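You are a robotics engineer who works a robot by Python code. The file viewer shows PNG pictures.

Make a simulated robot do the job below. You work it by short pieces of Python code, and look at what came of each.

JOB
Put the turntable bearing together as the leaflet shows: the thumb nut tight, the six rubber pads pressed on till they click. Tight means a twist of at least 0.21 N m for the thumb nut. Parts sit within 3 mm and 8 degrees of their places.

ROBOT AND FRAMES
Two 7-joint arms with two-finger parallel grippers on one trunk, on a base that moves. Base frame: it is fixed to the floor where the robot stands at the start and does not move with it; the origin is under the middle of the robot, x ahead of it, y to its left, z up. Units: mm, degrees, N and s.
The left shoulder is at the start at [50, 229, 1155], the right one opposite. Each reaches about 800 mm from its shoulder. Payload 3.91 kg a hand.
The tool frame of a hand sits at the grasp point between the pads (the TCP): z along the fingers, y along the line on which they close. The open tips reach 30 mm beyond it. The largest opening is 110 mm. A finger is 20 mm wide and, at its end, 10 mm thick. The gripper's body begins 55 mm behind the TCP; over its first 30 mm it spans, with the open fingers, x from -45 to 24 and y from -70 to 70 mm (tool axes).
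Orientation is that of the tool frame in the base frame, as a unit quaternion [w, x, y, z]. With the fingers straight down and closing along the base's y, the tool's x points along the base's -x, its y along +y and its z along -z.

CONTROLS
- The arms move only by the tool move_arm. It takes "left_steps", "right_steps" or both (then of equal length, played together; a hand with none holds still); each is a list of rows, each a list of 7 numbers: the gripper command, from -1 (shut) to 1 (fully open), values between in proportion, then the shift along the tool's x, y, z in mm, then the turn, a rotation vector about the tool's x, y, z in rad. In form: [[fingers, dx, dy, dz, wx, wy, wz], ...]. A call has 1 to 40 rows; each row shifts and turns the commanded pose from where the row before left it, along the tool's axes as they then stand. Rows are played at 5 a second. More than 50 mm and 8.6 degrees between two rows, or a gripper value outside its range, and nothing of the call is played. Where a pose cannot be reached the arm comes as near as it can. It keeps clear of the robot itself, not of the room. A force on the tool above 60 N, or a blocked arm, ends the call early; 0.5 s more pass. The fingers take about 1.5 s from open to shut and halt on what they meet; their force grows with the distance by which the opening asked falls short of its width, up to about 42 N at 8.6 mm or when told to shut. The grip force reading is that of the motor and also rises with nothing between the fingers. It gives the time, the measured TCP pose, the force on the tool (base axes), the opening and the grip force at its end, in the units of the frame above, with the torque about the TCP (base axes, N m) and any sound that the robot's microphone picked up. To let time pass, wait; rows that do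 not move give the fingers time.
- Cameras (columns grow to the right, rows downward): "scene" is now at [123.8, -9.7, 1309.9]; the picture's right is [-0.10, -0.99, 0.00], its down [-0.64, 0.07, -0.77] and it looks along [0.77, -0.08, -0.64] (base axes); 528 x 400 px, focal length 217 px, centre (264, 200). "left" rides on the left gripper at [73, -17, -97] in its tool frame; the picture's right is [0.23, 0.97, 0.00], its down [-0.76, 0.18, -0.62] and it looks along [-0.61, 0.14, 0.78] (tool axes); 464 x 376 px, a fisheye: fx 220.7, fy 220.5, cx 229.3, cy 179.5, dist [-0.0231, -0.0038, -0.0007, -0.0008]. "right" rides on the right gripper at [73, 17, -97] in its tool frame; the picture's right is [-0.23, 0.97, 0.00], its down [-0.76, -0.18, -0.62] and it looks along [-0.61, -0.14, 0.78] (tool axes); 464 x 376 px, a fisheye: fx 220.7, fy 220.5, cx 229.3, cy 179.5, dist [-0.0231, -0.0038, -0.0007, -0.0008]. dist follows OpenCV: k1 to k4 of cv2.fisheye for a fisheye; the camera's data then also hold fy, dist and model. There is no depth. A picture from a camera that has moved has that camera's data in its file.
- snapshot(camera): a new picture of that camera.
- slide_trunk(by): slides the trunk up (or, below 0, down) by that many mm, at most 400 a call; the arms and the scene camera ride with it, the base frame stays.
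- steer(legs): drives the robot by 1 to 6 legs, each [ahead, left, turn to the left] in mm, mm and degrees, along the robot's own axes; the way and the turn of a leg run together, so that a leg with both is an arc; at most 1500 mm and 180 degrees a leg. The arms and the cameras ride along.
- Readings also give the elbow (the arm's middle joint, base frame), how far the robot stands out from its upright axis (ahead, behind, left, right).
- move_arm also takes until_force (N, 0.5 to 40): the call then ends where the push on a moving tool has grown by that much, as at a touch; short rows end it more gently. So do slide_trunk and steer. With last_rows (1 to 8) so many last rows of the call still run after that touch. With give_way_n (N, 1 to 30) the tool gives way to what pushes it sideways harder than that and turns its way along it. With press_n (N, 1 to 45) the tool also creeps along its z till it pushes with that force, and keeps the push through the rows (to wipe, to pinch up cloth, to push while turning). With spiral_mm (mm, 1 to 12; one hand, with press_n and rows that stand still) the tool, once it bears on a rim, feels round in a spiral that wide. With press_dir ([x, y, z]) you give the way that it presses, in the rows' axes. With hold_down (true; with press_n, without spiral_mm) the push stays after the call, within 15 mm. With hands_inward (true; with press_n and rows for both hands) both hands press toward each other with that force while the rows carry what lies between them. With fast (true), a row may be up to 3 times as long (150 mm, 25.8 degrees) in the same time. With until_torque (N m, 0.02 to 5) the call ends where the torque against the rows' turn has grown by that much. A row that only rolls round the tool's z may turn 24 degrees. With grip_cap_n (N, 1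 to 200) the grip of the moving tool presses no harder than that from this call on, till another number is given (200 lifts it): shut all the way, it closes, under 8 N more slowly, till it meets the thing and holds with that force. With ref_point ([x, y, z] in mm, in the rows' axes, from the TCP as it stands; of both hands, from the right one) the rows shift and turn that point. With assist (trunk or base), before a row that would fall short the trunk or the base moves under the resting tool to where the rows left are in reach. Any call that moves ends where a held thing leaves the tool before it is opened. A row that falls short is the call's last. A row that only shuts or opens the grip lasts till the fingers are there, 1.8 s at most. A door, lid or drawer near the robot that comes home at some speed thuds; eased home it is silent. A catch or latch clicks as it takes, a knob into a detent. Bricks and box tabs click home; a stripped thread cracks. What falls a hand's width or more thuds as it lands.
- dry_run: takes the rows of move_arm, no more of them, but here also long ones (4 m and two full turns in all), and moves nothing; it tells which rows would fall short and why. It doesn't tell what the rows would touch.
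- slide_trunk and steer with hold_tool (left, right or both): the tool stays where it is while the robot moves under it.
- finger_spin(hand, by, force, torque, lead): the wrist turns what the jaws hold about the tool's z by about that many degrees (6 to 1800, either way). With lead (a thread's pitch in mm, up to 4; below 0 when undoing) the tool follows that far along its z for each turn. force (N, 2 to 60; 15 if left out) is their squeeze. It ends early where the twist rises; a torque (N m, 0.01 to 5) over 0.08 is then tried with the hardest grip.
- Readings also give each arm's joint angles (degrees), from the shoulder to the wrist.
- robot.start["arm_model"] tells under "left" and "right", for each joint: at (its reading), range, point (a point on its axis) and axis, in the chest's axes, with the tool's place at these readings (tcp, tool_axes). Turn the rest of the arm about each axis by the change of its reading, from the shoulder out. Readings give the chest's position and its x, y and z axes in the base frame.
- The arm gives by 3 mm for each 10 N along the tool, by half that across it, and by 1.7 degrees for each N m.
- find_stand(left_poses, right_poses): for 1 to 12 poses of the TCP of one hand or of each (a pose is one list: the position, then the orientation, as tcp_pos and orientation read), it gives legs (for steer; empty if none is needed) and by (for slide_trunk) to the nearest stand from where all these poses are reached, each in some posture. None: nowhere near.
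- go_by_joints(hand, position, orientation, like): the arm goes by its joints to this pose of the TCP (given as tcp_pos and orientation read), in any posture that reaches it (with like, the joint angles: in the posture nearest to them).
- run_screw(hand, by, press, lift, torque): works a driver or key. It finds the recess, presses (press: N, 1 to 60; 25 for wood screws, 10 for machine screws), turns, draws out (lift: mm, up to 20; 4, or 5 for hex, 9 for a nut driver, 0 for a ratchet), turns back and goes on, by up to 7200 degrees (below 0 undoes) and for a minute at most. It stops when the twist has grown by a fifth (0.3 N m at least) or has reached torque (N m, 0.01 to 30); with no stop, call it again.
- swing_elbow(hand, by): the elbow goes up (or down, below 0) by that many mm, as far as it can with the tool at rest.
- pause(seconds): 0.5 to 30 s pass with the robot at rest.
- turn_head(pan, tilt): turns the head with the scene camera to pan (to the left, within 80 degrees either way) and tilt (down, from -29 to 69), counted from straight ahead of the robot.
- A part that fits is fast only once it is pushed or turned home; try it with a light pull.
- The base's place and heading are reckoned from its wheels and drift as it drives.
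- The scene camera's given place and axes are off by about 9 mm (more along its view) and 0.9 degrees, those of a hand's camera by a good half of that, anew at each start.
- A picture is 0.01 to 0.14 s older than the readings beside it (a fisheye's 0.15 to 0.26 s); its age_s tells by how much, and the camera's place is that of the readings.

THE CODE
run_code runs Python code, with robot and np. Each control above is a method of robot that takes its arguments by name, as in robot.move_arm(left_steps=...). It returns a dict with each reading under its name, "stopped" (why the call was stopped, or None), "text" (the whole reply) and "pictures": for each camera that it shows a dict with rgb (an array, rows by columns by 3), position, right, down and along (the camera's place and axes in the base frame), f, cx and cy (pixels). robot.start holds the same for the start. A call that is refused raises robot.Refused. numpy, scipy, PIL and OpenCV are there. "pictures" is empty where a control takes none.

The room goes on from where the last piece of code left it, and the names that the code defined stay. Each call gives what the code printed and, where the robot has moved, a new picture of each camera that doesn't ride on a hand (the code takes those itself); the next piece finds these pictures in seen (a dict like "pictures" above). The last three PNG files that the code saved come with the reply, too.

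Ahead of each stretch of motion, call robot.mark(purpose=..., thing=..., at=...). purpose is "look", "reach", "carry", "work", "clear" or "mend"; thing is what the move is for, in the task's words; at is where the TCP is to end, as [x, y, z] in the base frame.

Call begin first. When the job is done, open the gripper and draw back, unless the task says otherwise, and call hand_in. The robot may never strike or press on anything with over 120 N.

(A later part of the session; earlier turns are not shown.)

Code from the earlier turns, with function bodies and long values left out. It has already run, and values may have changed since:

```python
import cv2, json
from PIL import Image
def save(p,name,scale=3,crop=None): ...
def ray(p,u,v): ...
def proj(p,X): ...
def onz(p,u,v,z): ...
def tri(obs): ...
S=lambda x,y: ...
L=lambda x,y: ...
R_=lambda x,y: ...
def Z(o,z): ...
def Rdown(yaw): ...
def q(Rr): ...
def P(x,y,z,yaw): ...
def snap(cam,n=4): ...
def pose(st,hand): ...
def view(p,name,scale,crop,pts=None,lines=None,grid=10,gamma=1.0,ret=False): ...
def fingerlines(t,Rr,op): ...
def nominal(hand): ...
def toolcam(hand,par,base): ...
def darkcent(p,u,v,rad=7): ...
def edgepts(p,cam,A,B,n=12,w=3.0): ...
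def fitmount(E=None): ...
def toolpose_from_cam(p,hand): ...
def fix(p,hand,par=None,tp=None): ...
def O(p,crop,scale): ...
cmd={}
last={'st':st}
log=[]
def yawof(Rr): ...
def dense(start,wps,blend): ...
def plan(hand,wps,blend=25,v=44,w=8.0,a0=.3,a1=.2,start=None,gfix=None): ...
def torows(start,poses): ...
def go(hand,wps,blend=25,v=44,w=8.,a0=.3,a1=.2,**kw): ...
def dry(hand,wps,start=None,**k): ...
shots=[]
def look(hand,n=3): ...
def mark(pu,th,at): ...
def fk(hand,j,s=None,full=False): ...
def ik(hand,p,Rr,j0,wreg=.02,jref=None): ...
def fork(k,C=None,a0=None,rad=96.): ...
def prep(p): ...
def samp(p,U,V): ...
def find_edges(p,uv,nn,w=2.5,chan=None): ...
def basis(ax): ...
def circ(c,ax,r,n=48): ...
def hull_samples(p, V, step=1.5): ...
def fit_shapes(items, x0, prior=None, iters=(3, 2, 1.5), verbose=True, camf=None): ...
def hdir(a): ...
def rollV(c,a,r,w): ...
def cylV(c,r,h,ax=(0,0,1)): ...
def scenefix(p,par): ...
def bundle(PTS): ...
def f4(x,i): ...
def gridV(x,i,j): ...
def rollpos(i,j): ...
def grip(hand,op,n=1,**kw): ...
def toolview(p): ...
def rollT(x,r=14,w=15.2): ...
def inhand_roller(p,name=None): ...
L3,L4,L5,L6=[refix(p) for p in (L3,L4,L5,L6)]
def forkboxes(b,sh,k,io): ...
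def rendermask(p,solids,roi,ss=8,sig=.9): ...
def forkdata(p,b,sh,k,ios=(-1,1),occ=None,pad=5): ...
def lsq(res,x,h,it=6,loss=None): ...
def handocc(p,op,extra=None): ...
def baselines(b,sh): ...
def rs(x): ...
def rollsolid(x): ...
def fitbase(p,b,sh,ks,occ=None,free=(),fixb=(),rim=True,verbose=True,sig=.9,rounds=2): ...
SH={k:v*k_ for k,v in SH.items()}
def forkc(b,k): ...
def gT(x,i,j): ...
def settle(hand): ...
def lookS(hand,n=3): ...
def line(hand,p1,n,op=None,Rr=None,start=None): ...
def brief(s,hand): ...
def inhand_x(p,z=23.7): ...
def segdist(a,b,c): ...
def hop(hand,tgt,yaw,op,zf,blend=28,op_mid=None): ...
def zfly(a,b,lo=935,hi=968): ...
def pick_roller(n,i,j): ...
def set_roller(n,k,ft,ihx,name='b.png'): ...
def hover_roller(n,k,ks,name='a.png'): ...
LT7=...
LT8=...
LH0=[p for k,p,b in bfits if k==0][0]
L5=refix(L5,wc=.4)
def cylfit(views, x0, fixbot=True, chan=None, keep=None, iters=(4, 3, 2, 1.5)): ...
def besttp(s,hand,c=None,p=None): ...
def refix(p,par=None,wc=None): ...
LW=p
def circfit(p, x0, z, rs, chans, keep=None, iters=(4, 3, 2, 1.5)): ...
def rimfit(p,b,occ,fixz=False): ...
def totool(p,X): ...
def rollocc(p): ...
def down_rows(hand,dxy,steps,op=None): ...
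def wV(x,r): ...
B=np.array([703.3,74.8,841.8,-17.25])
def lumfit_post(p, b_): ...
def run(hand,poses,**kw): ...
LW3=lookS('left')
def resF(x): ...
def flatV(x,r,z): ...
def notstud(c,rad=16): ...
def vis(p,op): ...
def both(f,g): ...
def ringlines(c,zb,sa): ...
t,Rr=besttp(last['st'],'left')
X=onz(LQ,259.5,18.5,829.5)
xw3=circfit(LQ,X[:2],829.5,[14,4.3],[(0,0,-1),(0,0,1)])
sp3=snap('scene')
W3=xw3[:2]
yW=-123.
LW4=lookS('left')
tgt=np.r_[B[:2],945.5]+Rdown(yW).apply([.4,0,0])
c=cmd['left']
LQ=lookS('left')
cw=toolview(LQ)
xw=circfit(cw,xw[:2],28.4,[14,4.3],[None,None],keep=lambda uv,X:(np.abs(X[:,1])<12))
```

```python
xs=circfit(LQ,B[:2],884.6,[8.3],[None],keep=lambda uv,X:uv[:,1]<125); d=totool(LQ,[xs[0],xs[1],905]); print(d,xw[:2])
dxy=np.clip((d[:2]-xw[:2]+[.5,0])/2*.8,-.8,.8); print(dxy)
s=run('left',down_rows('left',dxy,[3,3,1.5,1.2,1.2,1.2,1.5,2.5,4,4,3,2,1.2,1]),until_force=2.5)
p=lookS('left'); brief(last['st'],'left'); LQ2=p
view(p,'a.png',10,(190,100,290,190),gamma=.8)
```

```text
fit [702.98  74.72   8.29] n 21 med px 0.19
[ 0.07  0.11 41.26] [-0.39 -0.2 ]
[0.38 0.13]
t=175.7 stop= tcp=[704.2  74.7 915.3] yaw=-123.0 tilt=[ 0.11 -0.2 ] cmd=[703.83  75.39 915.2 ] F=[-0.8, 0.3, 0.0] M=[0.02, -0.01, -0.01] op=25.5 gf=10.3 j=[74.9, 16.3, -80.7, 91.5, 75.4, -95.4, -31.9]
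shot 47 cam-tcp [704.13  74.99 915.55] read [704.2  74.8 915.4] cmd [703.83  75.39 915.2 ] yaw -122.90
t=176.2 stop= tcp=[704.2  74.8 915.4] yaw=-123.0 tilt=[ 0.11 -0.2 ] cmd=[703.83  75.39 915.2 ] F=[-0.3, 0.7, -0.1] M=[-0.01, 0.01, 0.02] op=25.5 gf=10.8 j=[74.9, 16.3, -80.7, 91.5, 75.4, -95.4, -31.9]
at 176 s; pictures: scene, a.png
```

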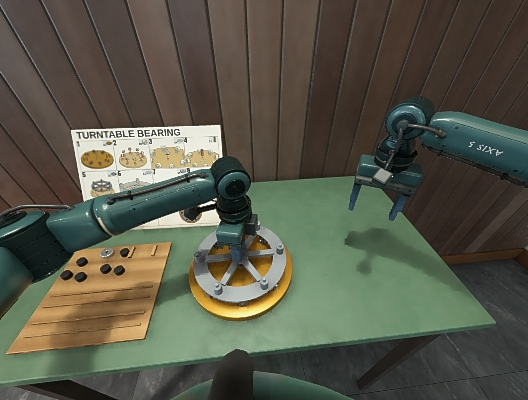

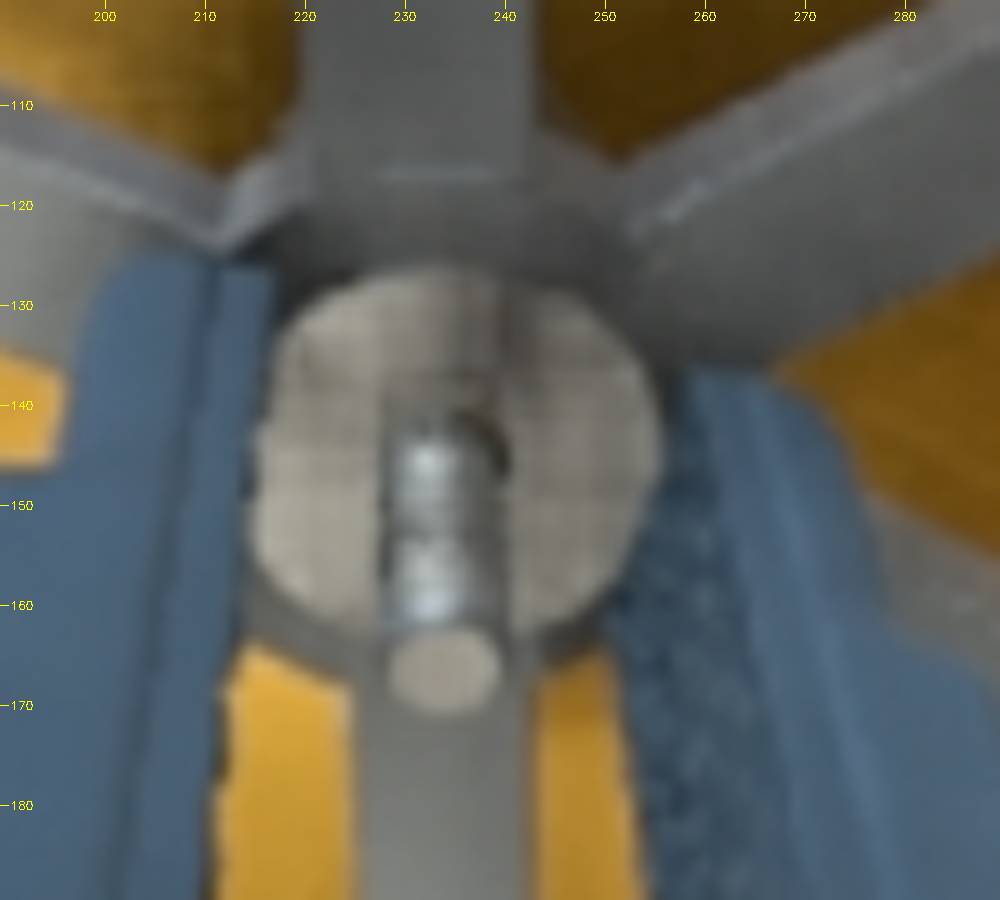

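```python
mark('clear','second washer',cmd['left'][0]); grip('left',40)
LT7=refix(LT7); LT8=refix(LT8); L5=refix(L5); LW=refix(LW); TZ=827.9
print(tri([(LT7,374.2,183.6),(L4,437.2,80.6),(LT8,337.5,230.5),(LH0,450,187.3)]))
Image.fromarray(np.hstack([view(LT7,'',14,(345,150,400,205),gamma=.8,ret=True),view(LW3,'',7,(300,0,410,110),gamma=.8,ret=True)])).save('a.png')
view(LW3,'b.png',4,(140,0,420,130),grid=20)
nt=fit_shapes([(p,lambda x:circ(x[:3],[0,0,1],x[3])[:-1],None,vis(p,27)) for p in (LT7,L4)],[885,391.5,843,15])
pads=[]
for c,vs in [((820,362),[L5,LW3,LW]),((837.3,394),[L5,LT7]),((871,354),[L5,LT7,LW3]),((836,448),[LT7]),((857.6,481.4),[LT7,LT8]),((886.8,453.5),[LT7,LT8])]:
    x=fit_shapes([(p,lambda x:cylV([x[0],x[1],TZ+x[2]],x[3],x[2]),(.6,.6,.6),lambda uv,X:np.hypot(uv[:,0]-229.3,uv[:,1]-179.5)<232) for p in vs],[c[0],c[1],12.5,10.8],iters=(5,4,3,2,1.5)); pads.append(x[:2])
```

```text
t=176.8 stop= tcp=[704.2  74.9 915.4] yaw=-123.0 tilt=[ 0.11 -0.2 ] cmd=[703.83  75.39 915.2 ] F=[0.5, -0.5, 0.0] M=[0.02, 0.02, -0.02] op=40.7 gf=0.0 j=[74.9, 16.3, -80.7, 91.5, 75.4, -95.4, -31.9]
(array([888.34, 392.19, 842.32]), [array([-0. ,  0.4]), array([-0.4,  0.2]), array([ 0.5, -0.5]), array([0.2, 0. ])])
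fit [887.34 393.46 842.85  15.74] n 88 med px 0.20
fit [818.53 361.77  13.    10.77] n 235 med px 0.20
fit [837.49 393.35  11.08  10.93] n 96 med px 0.18
fit [873.41 351.14  12.03  10.98] n 164 med px 0.22
fit [836.7  448.63  12.04  10.91] n 77 med px 0.10
fit [857.25 481.8   12.94  10.71] n 138 med px 0.11
fit [886.56 453.71  12.86  10.69] n 127 med px 0.19
at 177 s; pictures: scene, a.png, b.png
```

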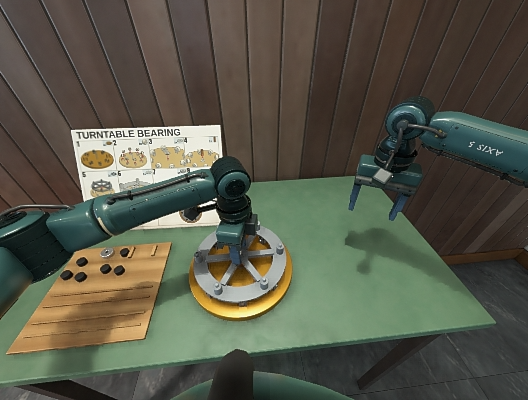

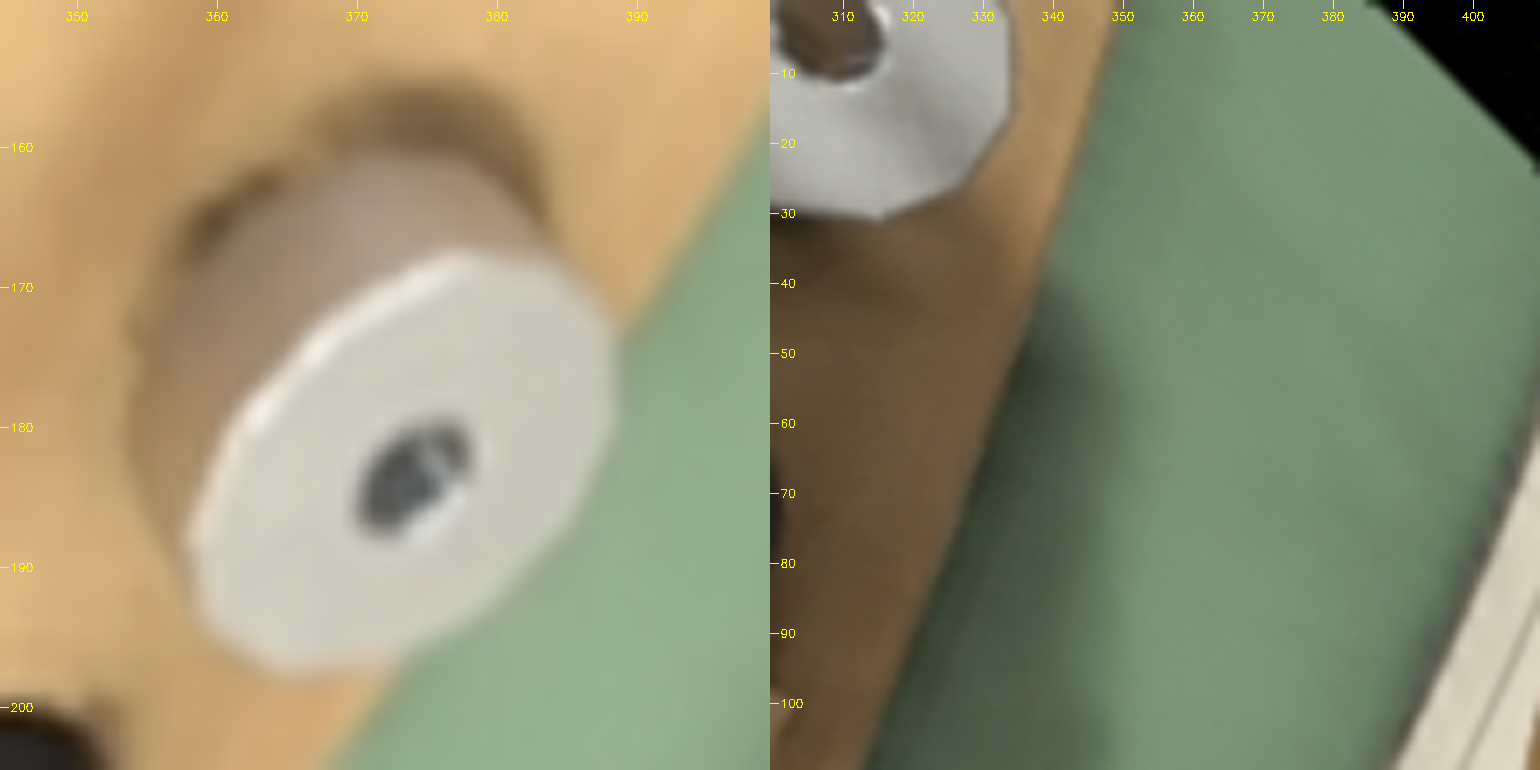

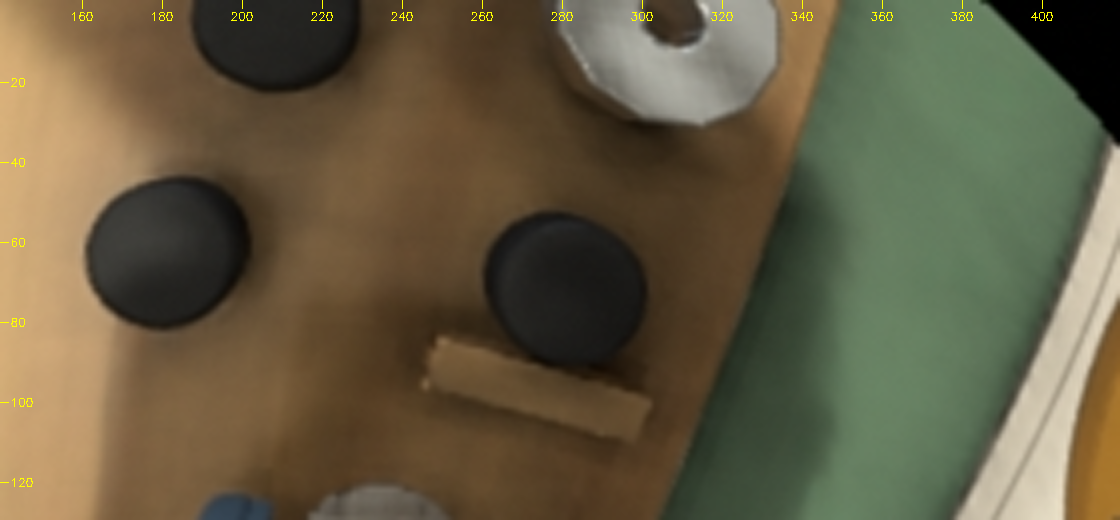

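```python
def polyV(x,n=12): 
    a=np.radians(x[4]+np.arange(n)*360/n); return np.stack([x[0]+x[3]*np.cos(a),x[1]+x[3]*np.sin(a),x[2]+0*a],1)
for uv in ((334.4,15),(328,25.7),(315,31),(286.5,21)):
    X=onz(LW3,*uv,842); print(X,np.linalg.norm(X[:2]-[887.5,393]),np.degrees(np.arctan2(X[1]-393,X[0]-887.5)))
NC=onz(LW3,309,4.5,842); print(NC)
print('leaflet',onz(LT8,435.5,158,820),onz(LT8,378,235,820),onz(LQ,375.5,76.5,820))
for nm,X in (('nut',[887.5,393]),('pad',pads[5]),('leaf',onz(LT8,435.5,158,820)),('leaf',onz(LQ,375.5,76.5,820))): print(nm,hdir(-18.4)[:2]@np.array(X[:2]),hdir(71.6)[:2]@np.array(X[:2]))
ims=[view(refix(shots[i]),'',16,cr,gamma=1.,ret=True) for i,cr in ((31,(220,172,252,228)),(36,(220,148,252,204)),(47,(220,130,252,186)),(30,(220,125,252,181)))]
Image.fromarray(np.hstack(ims)).save('a.png')
```

```text
[903.93 387.99 842.  ] 17.182013878326064 -16.966978081712927
[899.71 380.83 842.  ] 17.24454548594905 -44.90717569173411
[891.85 376.77 842.  ] 16.80134967112781 -75.00547132137552
[876.21 381.48 842.  ] 16.131196392780577 -134.40215855526532
[889.19 392.29 842.  ]
leaflet [1020.06  455.77  820.  ] [977.99 333.56 820.  ] [872.64  62.73 820.  ]
nut 718.0773888142794 653.0467928668406
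pad 698.0219707777328 710.3609329011532
leaf 824.0483238321468 754.4491082219599
leaf 808.2267930977321 334.96946834296335
at 177 s; pictures: none, as the robot has not moved
```

View /workdir/runs/start0/a.png

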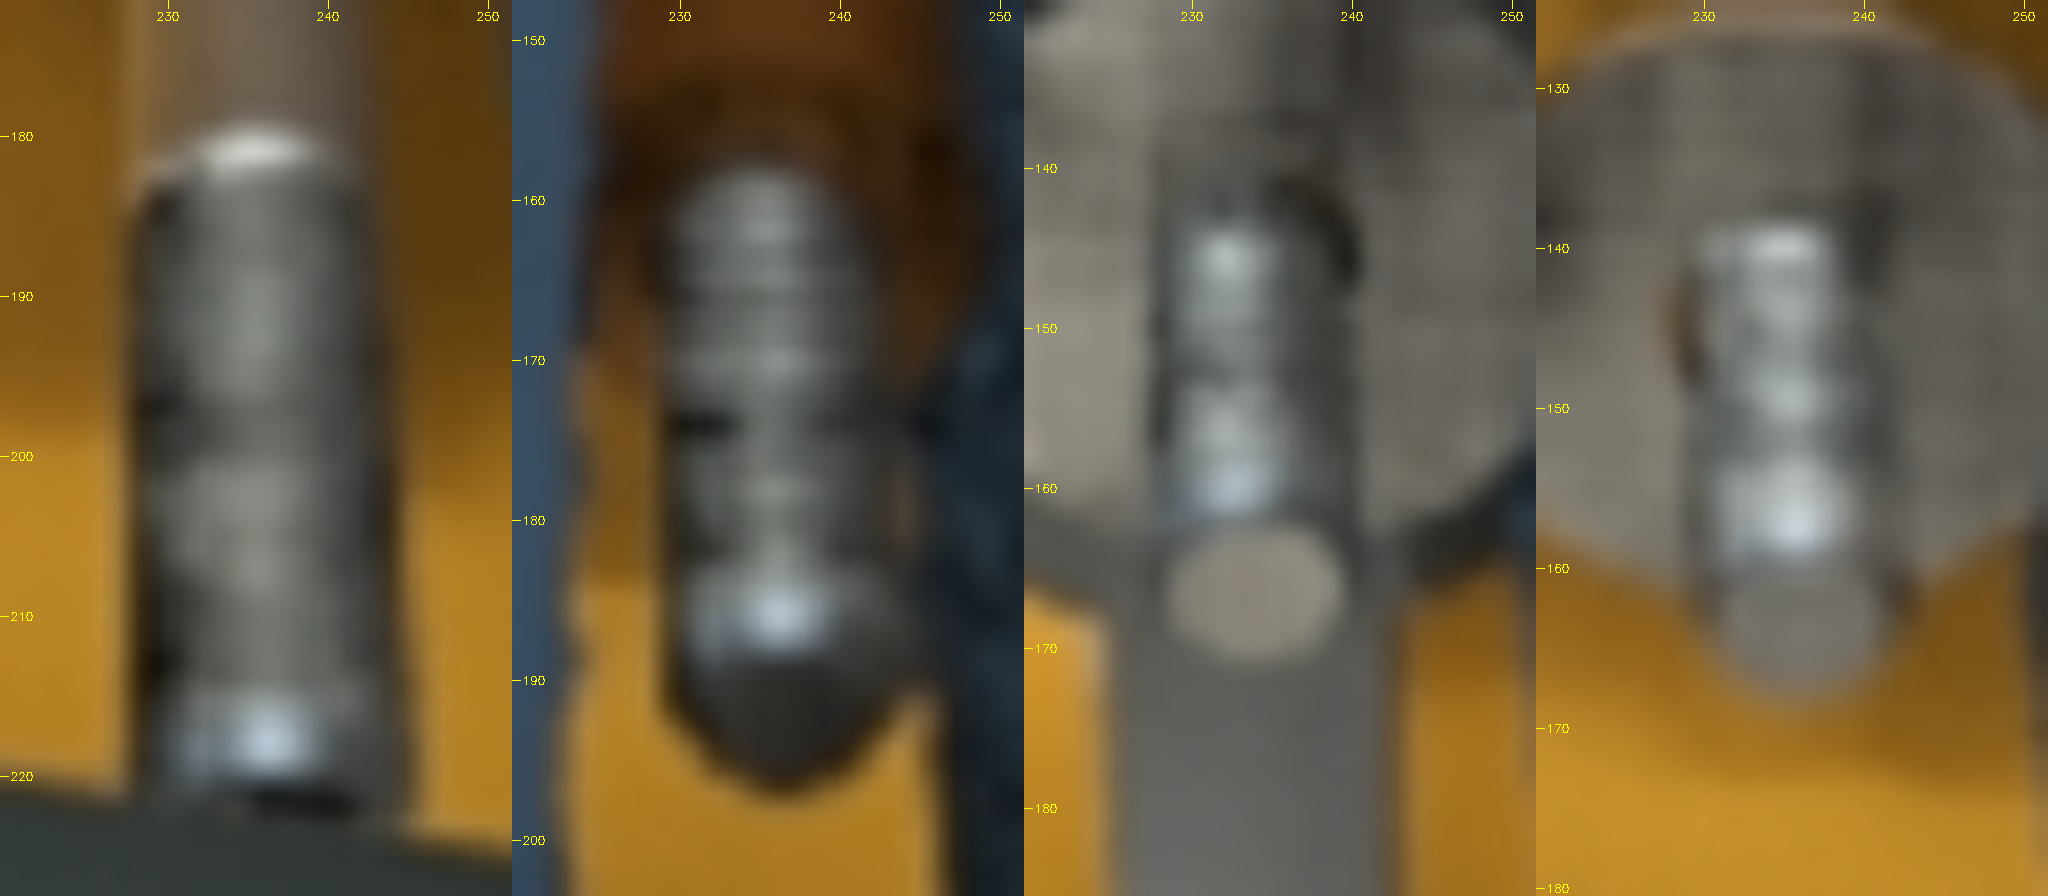

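```python
NC=np.array([888.7,392.3]); yN=-62.4; yP=20.
mark('reach','thumb nut',np.r_[NC,860.5])
ps=hop('left',np.r_[NC,860.5],yN,42,950); ps.append([ps[-1][0],ps[-1][1],42.]); ps.append([ps[-1][0],ps[-1][1],24.5])
s=run('left',ps); assert not s['stopped'] and 28<s['left_opening']<33
LN0=refix(look('left'))
tgt=np.r_[B[:2],909.3+32.6+6]
mark('carry','thumb nut',np.r_[tgt[:2],939])
s=run('left',hop('left',tgt,yP,24.5,960,blend=35))
LN=lookS('left'); brief(last['st'],'left')
view(LN0,'a.png',6,(170,80,320,200),gamma=.8); view(LN,'b.png',10,(185,90,290,190),gamma=.8); view(LN,'c.png',3,(20,0,460,240),lines=ringlines(B,875.9,72.75),grid=20)
```

```text
t=180.7 stop= tcp=[890.  391.8 861.8] yaw=-62.7 tilt=[ 0.43 -0.4 ] cmd=[888.7 392.3 860.5] F=[-0.3, 0.2, 0.5] M=[0.0, -0.01, 0.02] op=31.0 gf=29.0 j=[67.2, 52.0, -72.8, 74.5, 76.5, -85.2, -23.9]
shot 48 cam-tcp [890.45 391.4  862.83] read [890.  391.8 861.8] cmd [888.7 392.3 860.5] yaw -62.46
t=184.3 stop= tcp=[703.1  74.2 948.4] yaw=20.0 tilt=[ 0.25 -0.07] cmd=[703.3  74.8 947.9] F=[0.4, -0.2, -1.0] M=[0.01, -0.04, 0.02] op=31.0 gf=28.7 j=[76.0, 15.8, -76.2, 92.6, 76.7, -100.4, 111.6]
shot 49 cam-tcp [704.22  74.98 948.11] read [703.   74.4 948.4] cmd [703.3  74.8 947.9] yaw 19.98
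t=184.8 stop= tcp=[703.   74.4 948.4] yaw=19.9 tilt=[ 0.13 -0.09] cmd=[703.3  74.8 947.9] F=[1.0, 0.6, -0.4] M=[-0.02, 0.01, 0.0] op=31.0 gf=29.1 j=[76.0, 15.9, -76.2, 92.7, 76.6, -100.4, 111.6]
at 185 s; pictures: scene, a.png, b.png, c.png
```

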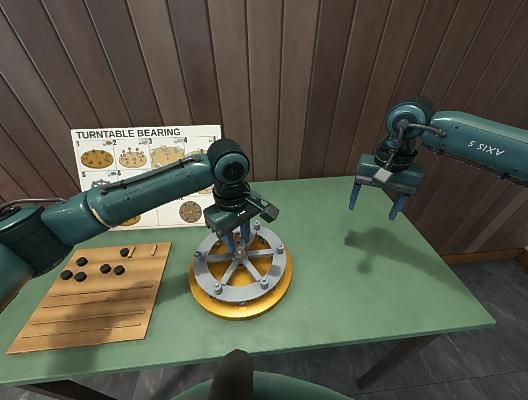

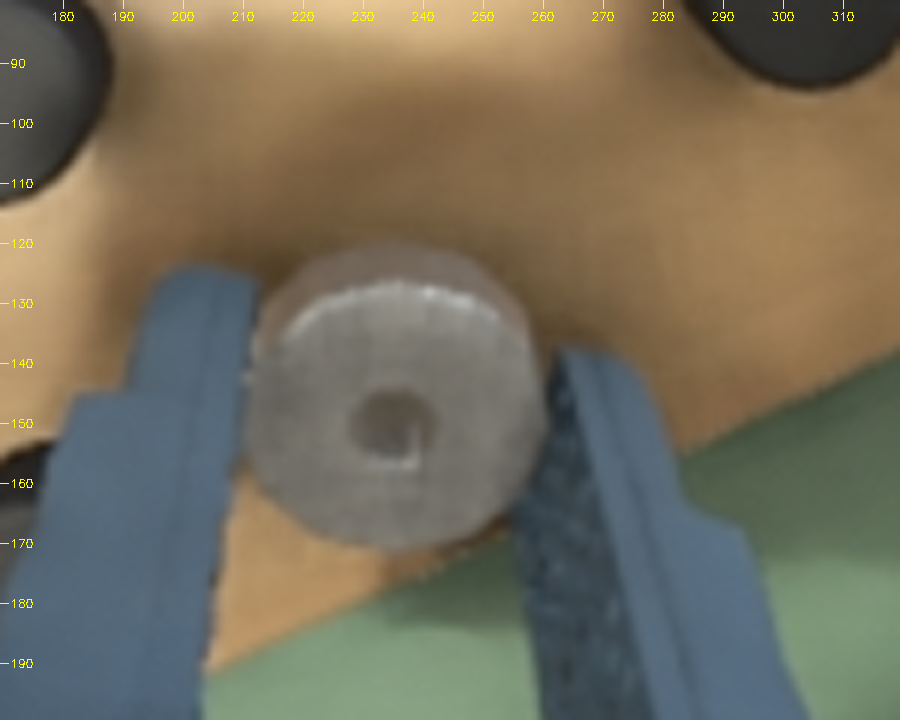

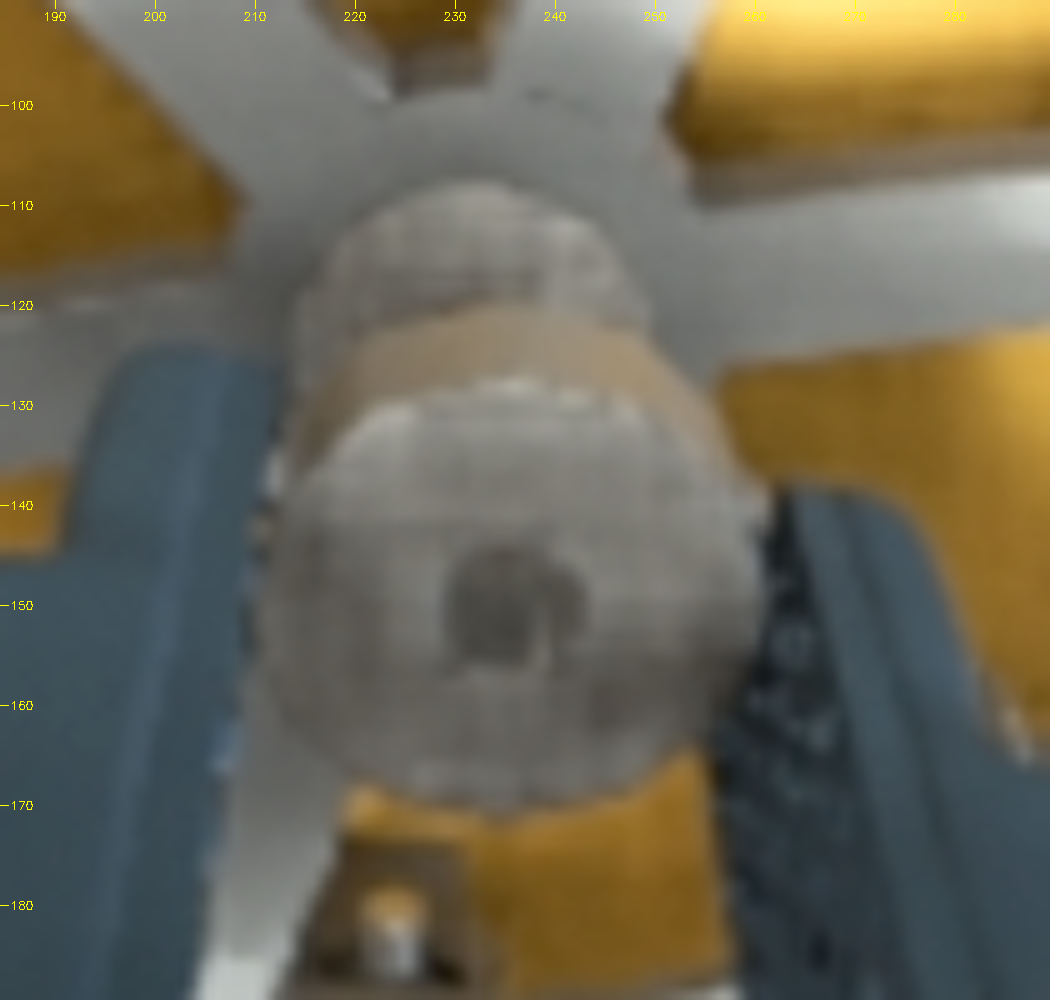

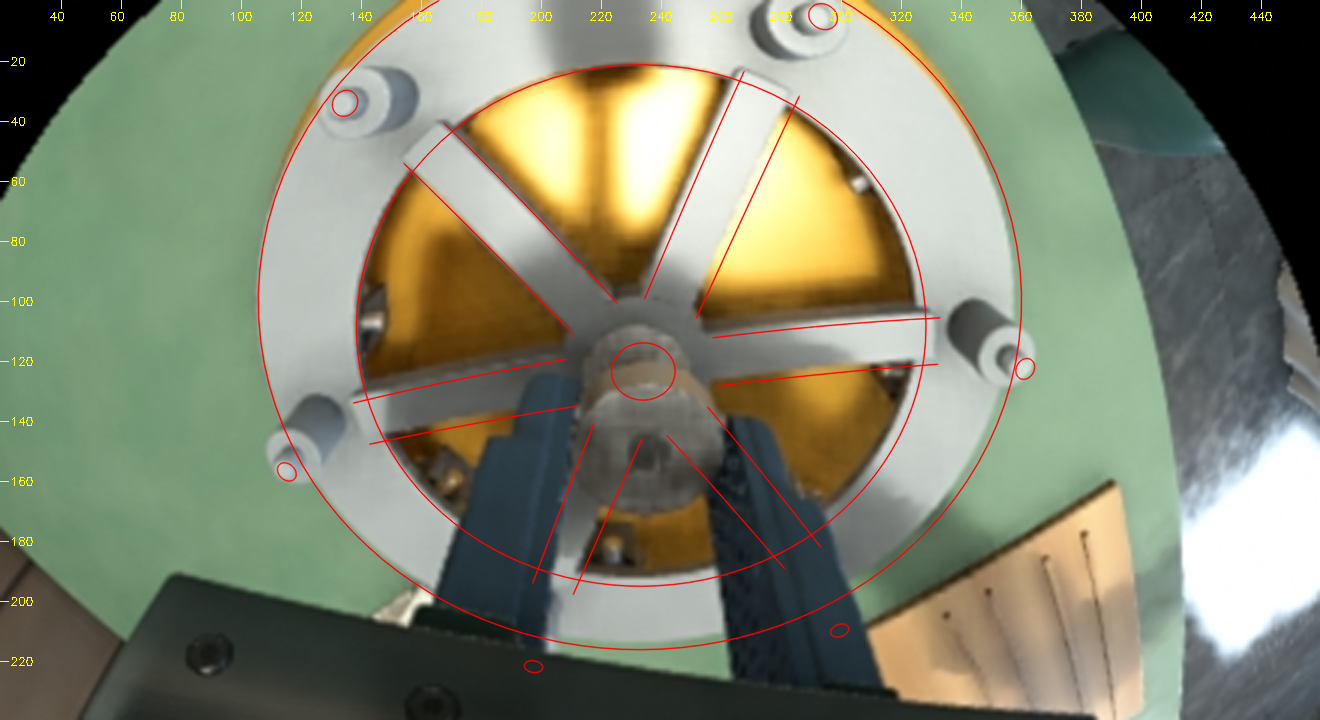

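```python
cw=toolview(LN)
zb=861.5-827.9
xn=circfit(cw,[1.5,0],zb-14,[4.2],[(1,1,1)])
xn2=fit_shapes([(cw,lambda x:np.vstack([polyV([x[0],x[1],zb-14,x[2],15]),polyV([x[0],x[1],zb,x[2],15])]),None,lambda uv,X:np.abs(X[:,1])<12)],[1.5,0,16])
wt=fit_shapes([(LN,lambda x:cylV([x[0],x[1],886.3],14,1.6),None,lambda uv,X:uv[:,1]<119.5)],B[:2]); print('washer in tool',totool(LN,[wt[0],wt[1],909]))
# ring: outer silhouette (top edge) and inner silhouette
def ringfit(p,op,x0,extra=None,sa=72.75,free=False):
    oc=cv2.dilate(handocc(p,op,extra).astype(np.uint8),np.ones((7,7)))
    v_=lambda uv,X:(oc[np.clip(uv[:,1].round().astype(int),0,375),np.clip(uv[:,0].round().astype(int),0,463)]==0)&(np.hypot(uv[:,0]-229.3,uv[:,1]-179.5)<230)
    def ns(rad): return lambda uv,X:np.abs((np.degrees(np.arctan2(X[:,1]-x0[1],X[:,0]-x0[0]))-sa+30)%60-30)>rad
    far=lambda uv,X:((X[:,:2]-x0[:2])*(X[:,:2]-p['position'][:2])).sum(1)>1500
    return [(p,both(both(v_,ns(12)),far))]
it=[]
for i,(p,op) in enumerate(((LN,31),(LQ,25.5),(LQ2,25.5))):
    k=ringfit(p,op,B)[0][1]
    it.append((p,lambda x,i=i:circ([x[4+2*i],x[5+2*i],x[0]],[0,0,1],x[1],120)[:-1],None,k))
    it.append((p,lambda x,i=i:circ([x[4+2*i],x[5+2*i],x[2]],[0,0,1],x[3],120)[:-1],(0,0,1),k))
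xx=fit_shapes(it,[875,112,872,80,*B[:2],*B[:2],*B[:2]],prior=lambda x:[(x[0]-875.5)/1,(x[2]-871.8)/1],iters=(5,3,2,1.5))
print('ring centre in tool',totool(LN,[xx[4],xx[5],909]),' B',totool(LN,[B[0],B[1],909]))
view(cw,'a.png',10,(185,90,290,190),gamma=.8,lines=[circ([xn[0],xn[1],zb-14],[0,0,1],xn[2]),polyV([xn2[0],xn2[1],zb,xn2[2],15]),polyV([xn2[0],xn2[1],zb-14,xn2[2],15]),totool(LN,circ([wt[0],wt[1],886.3],[0,0,1],14))])
```

```text
fit [1.9  0.08 4.39] n 28 med px 0.19
fit [ 0.92  0.03 15.39] n 57 med px 0.28
fit [704.92  73.82] n 29 med px 0.24
washer in tool [-1.32 -1.33 39.15]
fit [877.71 111.06 877.95  78.95 702.95  72.67 702.46  75.08 702.85  74.8 ] n 925 med px 0.10
ring centre in tool [ 0.93 -1.75 39.15]  B [-0.13  0.14 39.15]
at 185 s; pictures: a.png
```

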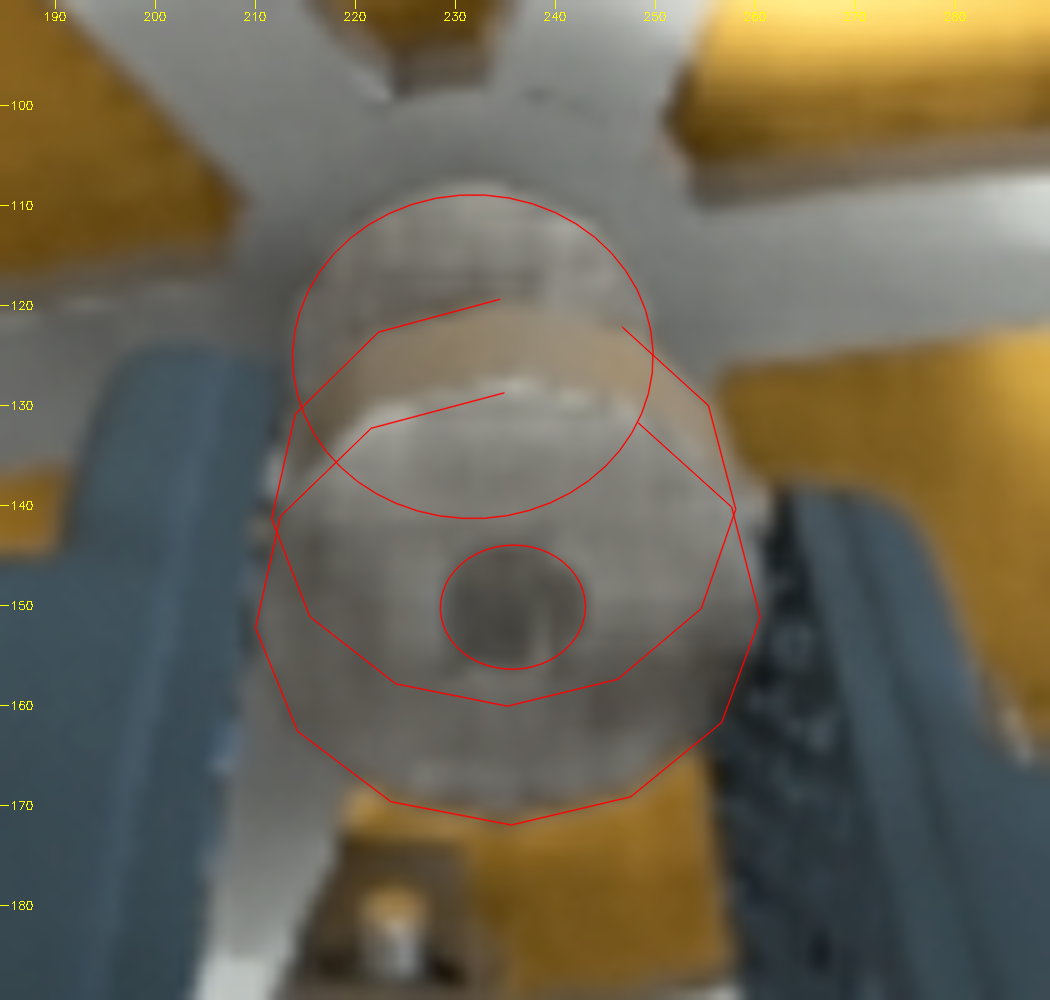

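```python
s=run('left',down_rows('left',[-1.0,-1.55],[2,2.5,1.5,1.2,1.2,1.2,1.2,1.2,1.2]),until_force=3)
p=lookS('left'); brief(last['st'],'left'); LN2=p
def ringc(p,op,extra=None,sa=72.75):
    k=ringfit(p,op,B,extra,sa)[0][1]
    x=fit_shapes([(p,lambda x:circ([x[0],x[1],x[2]],[0,0,1],111.06,120)[:-1],None,k),(p,lambda x:circ([x[0],x[1],x[2]+.2],[0,0,1],78.95,120)[:-1],(0,0,1),k)],[B[0],B[1],877.7],iters=(5,3,2,1.5)); return x
for q_ in (LN,LN2):
    x=ringc(q_,31); print(totool(q_,[x[0],x[1],x[2]+31.3]))
view(p,'b.png',10,(185,90,290,190),gamma=.8)
```

```text
t=186.2 stop=stopped in row 4 (left hand): the force on the tool changed by as much as was asked; the c tcp=[705.   74.2 942.9] yaw=19.9 tilt=[ 0.13 -0.09] cmd=[704.77  73.69 942.9 ] F=[0.4, 0.7, 0.5] M=[0.04, 0.04, -0.03] op=31.0 gf=29.5 j=[75.6, 15.5, -76.5, 91.7, 76.1, -99.9, 111.0]
shot 50 cam-tcp [705.8   73.92 943.54] read [705.   74.2 942.9] cmd [704.77  73.69 942.9 ] yaw 20.04
t=186.7 stop= tcp=[705.   74.2 942.9] yaw=19.9 tilt=[ 0.13 -0.09] cmd=[704.77  73.69 942.9 ] F=[-0.5, -0.3, 0.1] M=[0.03, 0.01, 0.0] op=31.0 gf=28.9 j=[75.6, 15.5, -76.5, 91.7, 76.1, -99.9, 111.0]
fit [702.94  72.66 877.52] n 322 med px 0.10
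[ 0.94 -1.75 39.33]
fit [702.35  73.52 877.43] n 325 med px 0.10
[ 2.65  0.65 34.14]
at 187 s; pictures: scene, b.png
```

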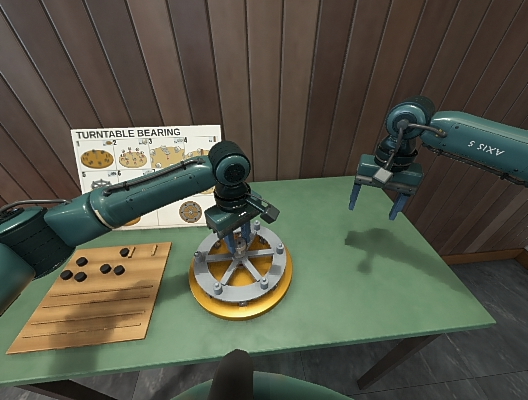

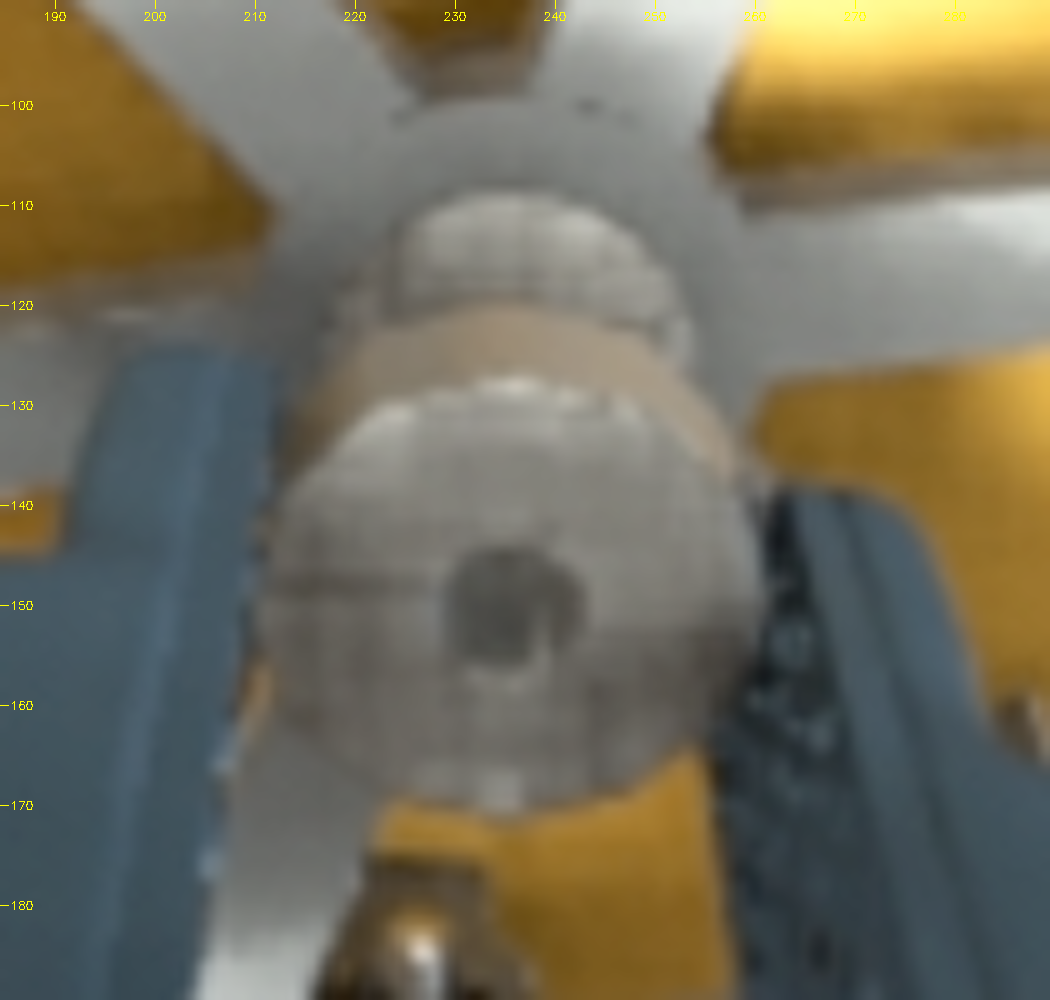

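```python
c=cmd['left']; ps=[]
for f,dz_ in [(.35,.1),(.7,.3),(1,.5),(1,1.2),(1,2.2),(1,3.2),(1,4.2),(1,5.2)]:
    ps.append([c[0]+c[1].apply([.9*f,.5*f,dz_]),c[1],c[2]])
s=run('left',ps,until_force=4)
p=lookS('left'); brief(last['st'],'left'); LN3=p
x=ringc(p,31); print(totool(p,[x[0],x[1],x[2]+31.3]))
view(p,'b.png',10,(185,90,290,190),gamma=.8)
```

```text
t=188.2 stop=stopped in row 5 (left hand): the force on the tool changed by as much as was asked; the c tcp=[705.2  73.8 942.7] yaw=19.9 tilt=[ 0.13 -0.09] cmd=[703.75  73.85 942.7 ] F=[-0.3, 0.3, 0.7] M=[0.02, -0.01, -0.03] op=31.0 gf=28.7 j=[75.5, 15.6, -76.5, 91.9, 76.0, -99.9, 111.1]
shot 51 cam-tcp [705.71  74.27 942.87] read [705.1  73.7 942.7] cmd [703.75  73.85 942.7 ] yaw 20.01
t=188.7 stop= tcp=[705.1  73.7 942.7] yaw=19.9 tilt=[ 0.27 -0.19] cmd=[703.75  73.85 942.7 ] F=[1.2, 1.9, 0.8] M=[0.1, 0.01, -0.01] op=31.0 gf=28.7 j=[75.6, 15.5, -76.5, 91.8, 76.0, -100.0, 111.2]
fit [702.9   73.22 877.57] n 324 med px 0.10
[ 2.14  0.24 33.81]
at 189 s; pictures: scene, b.png
```

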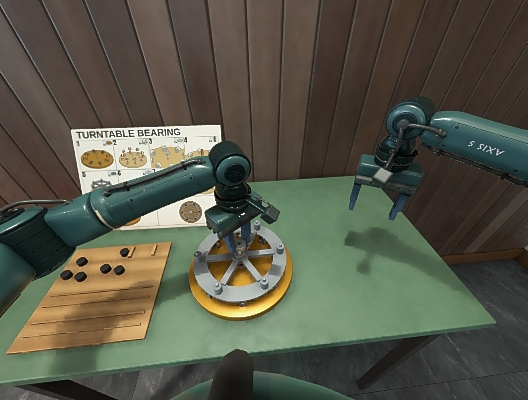

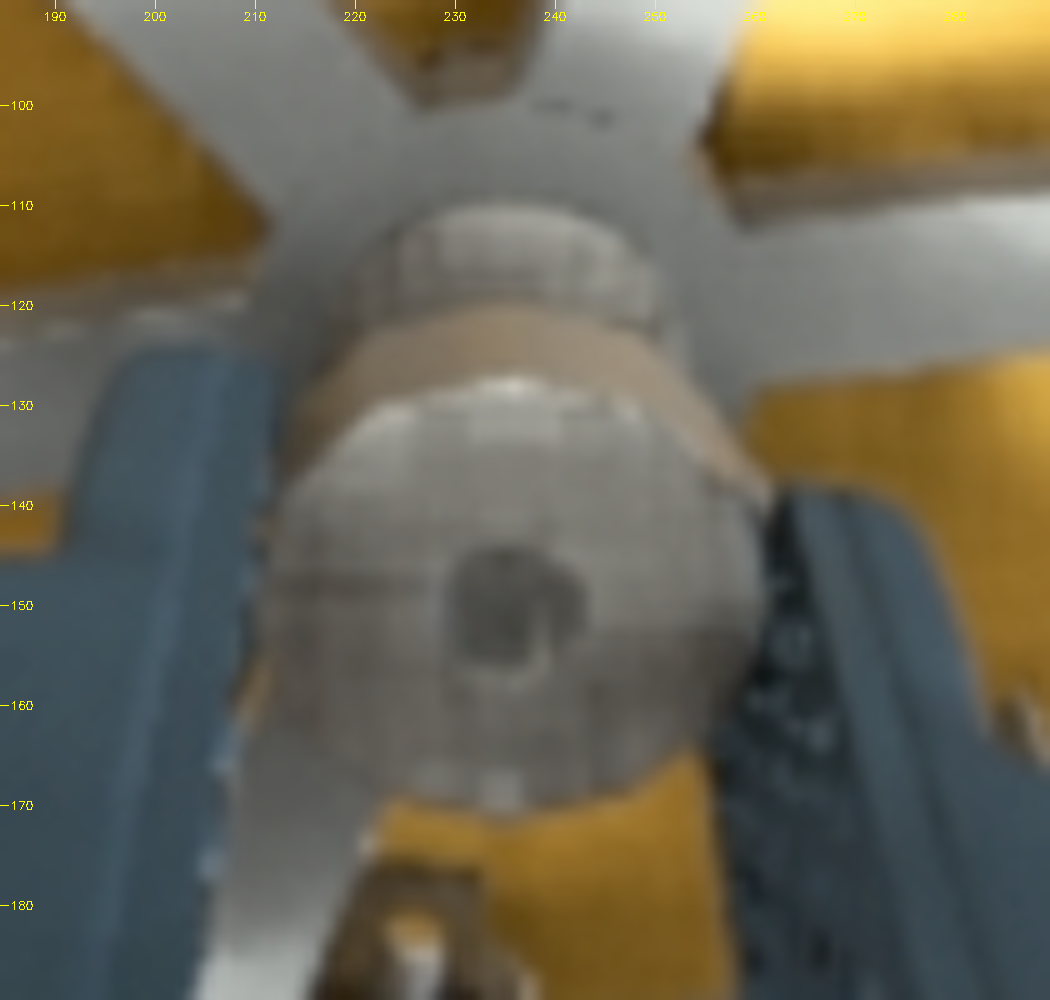

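```python
mark('work','thumb nut',cmd['left'][0])
g=24.5/55-1
rows=[[g,0,0,0,0,0,0]]*2+[[g,0,0,0,0,0,float(np.radians(a))] for a in [8,14]+[20]*12+[8]]
s=robot.move_arm(left_steps=rows,press_n=5,ref_point=[1.8,.1,0.],until_torque=.15); last['st']=s
t,Rr=besttp(s,'left'); cmd['left']=[t,Rdown(yawof(Rr)),24.5]; brief(s,'left'); print(s['stopped'])
p=lookS('left'); brief(last['st'],'left'); LN4=p
x=ringc(p,31); print(totool(p,[x[0],x[1],x[2]+31.3]))
view(p,'b.png',10,(185,90,290,190),gamma=.8)
```

```text
t=192.6 stop= tcp=[702.8  74.5 926.5] yaw=109.8 tilt=[ 0.4  -0.42] cmd=[702.9   74.51 926.25] F=[0.7, 4.0, 0.9] M=[0.13, -0.14, 0.04] op=31.0 gf=29.2 j=[81.5, 16.9, -87.0, 92.2, 81.5, -91.1, -157.4]
None
shot 52 cam-tcp [703.35  76.21 925.65] read [702.8  74.5 926.5] cmd [702.9   74.51 926.25] yaw 109.78
t=193.1 stop= tcp=[702.8  74.5 926.5] yaw=109.8 tilt=[ 0.4  -0.42] cmd=[702.9   74.51 926.25] F=[0.4, 4.1, 1.8] M=[0.16, -0.13, 0.02] op=31.0 gf=29.1 j=[81.5, 16.9, -87.1, 92.3, 81.4, -91.1, -157.4]
fit [703.72  72.95 878.03] n 324 med px 0.10
[ 1.99 -0.04 16.75]
at 193 s; pictures: scene, b.png
```

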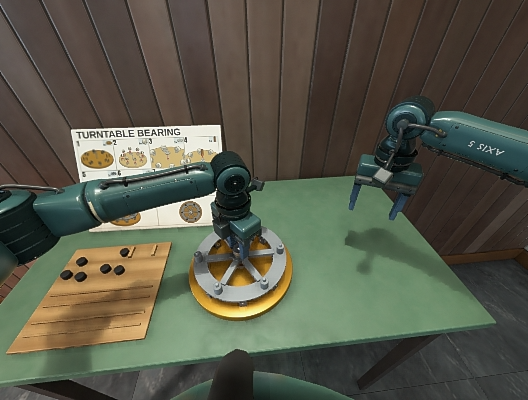

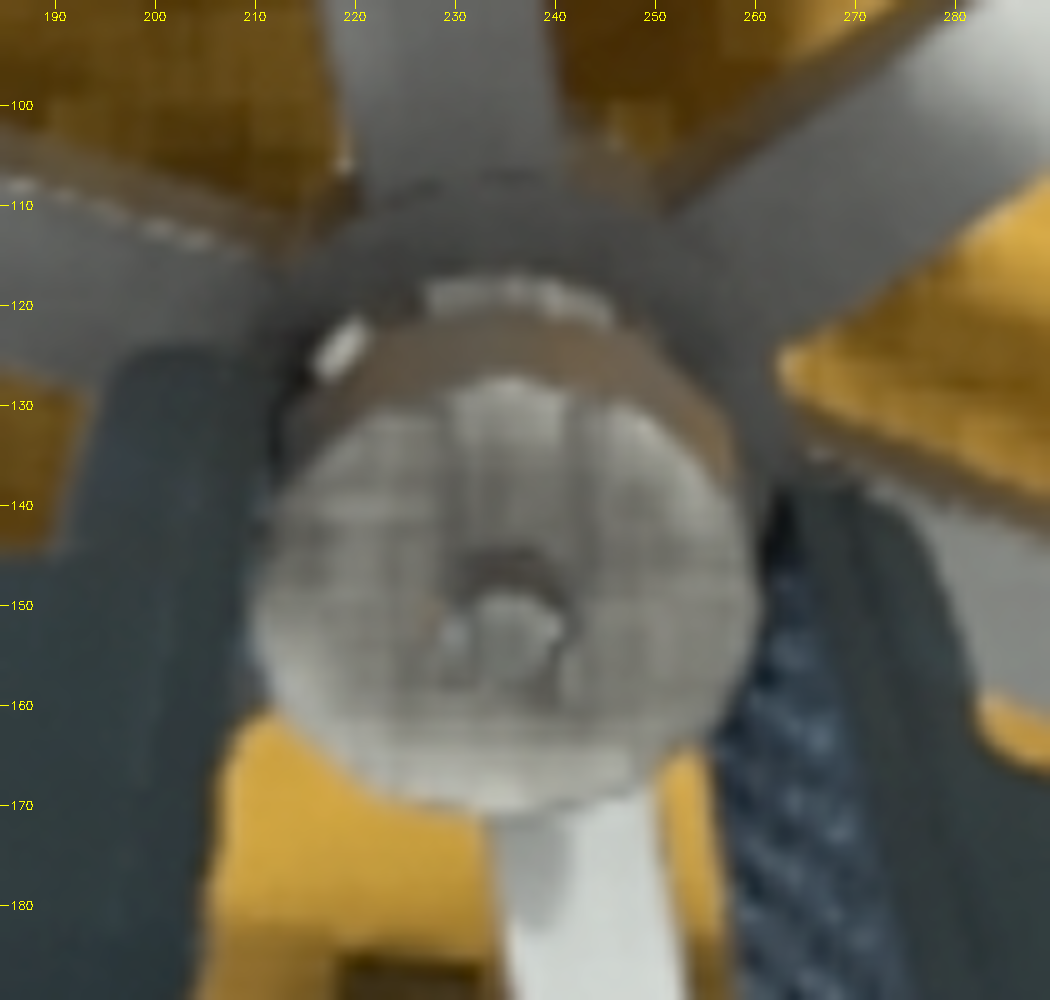

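```python
d=cmd['left'][1].inv().apply([0.1,.6,0])
s=run('left',down_rows('left',d[:2],[.3,1,1.2,1.2,1.2,1.2,1,1]),until_force=4)
p=lookS('left'); brief(last['st'],'left'); LN5=p
x=ringc(p,31); print(totool(p,[x[0],x[1],x[2]+8.6]))
view(p,'b.png',10,(185,90,290,190),gamma=.8)
```

```text
t=194.4 stop=stopped in row 4 (left hand): the force on the tool changed by as much as was asked; the c tcp=[702.7  74.6 926.5] yaw=109.5 tilt=[ 0.27 -0.61] cmd=[703.    75.11 926.5 ] F=[0.2, 1.1, 0.3] M=[0.06, -0.06, -0.04] op=31.0 gf=29.1 j=[81.5, 17.0, -87.0, 92.5, 81.3, -91.0, -157.5]
shot 53 cam-tcp [704.06  75.93 926.25] read [702.7  74.5 926.5] cmd [703.    75.11 926.5 ] yaw 109.76
t=194.9 stop= tcp=[702.7  74.5 926.5] yaw=109.7 tilt=[ 0.27 -0.61] cmd=[703.    75.11 926.5 ] F=[3.4, 1.4, -0.8] M=[0.06, 0.03, -0.04] op=31.0 gf=28.9 j=[81.5, 17.0, -87.0, 92.5, 81.2, -91.1, -157.3]
fit [703.94  72.86 878.2 ] n 324 med px 0.10
[ 2.12  0.21 39.46]
at 195 s; pictures: scene, b.png
```

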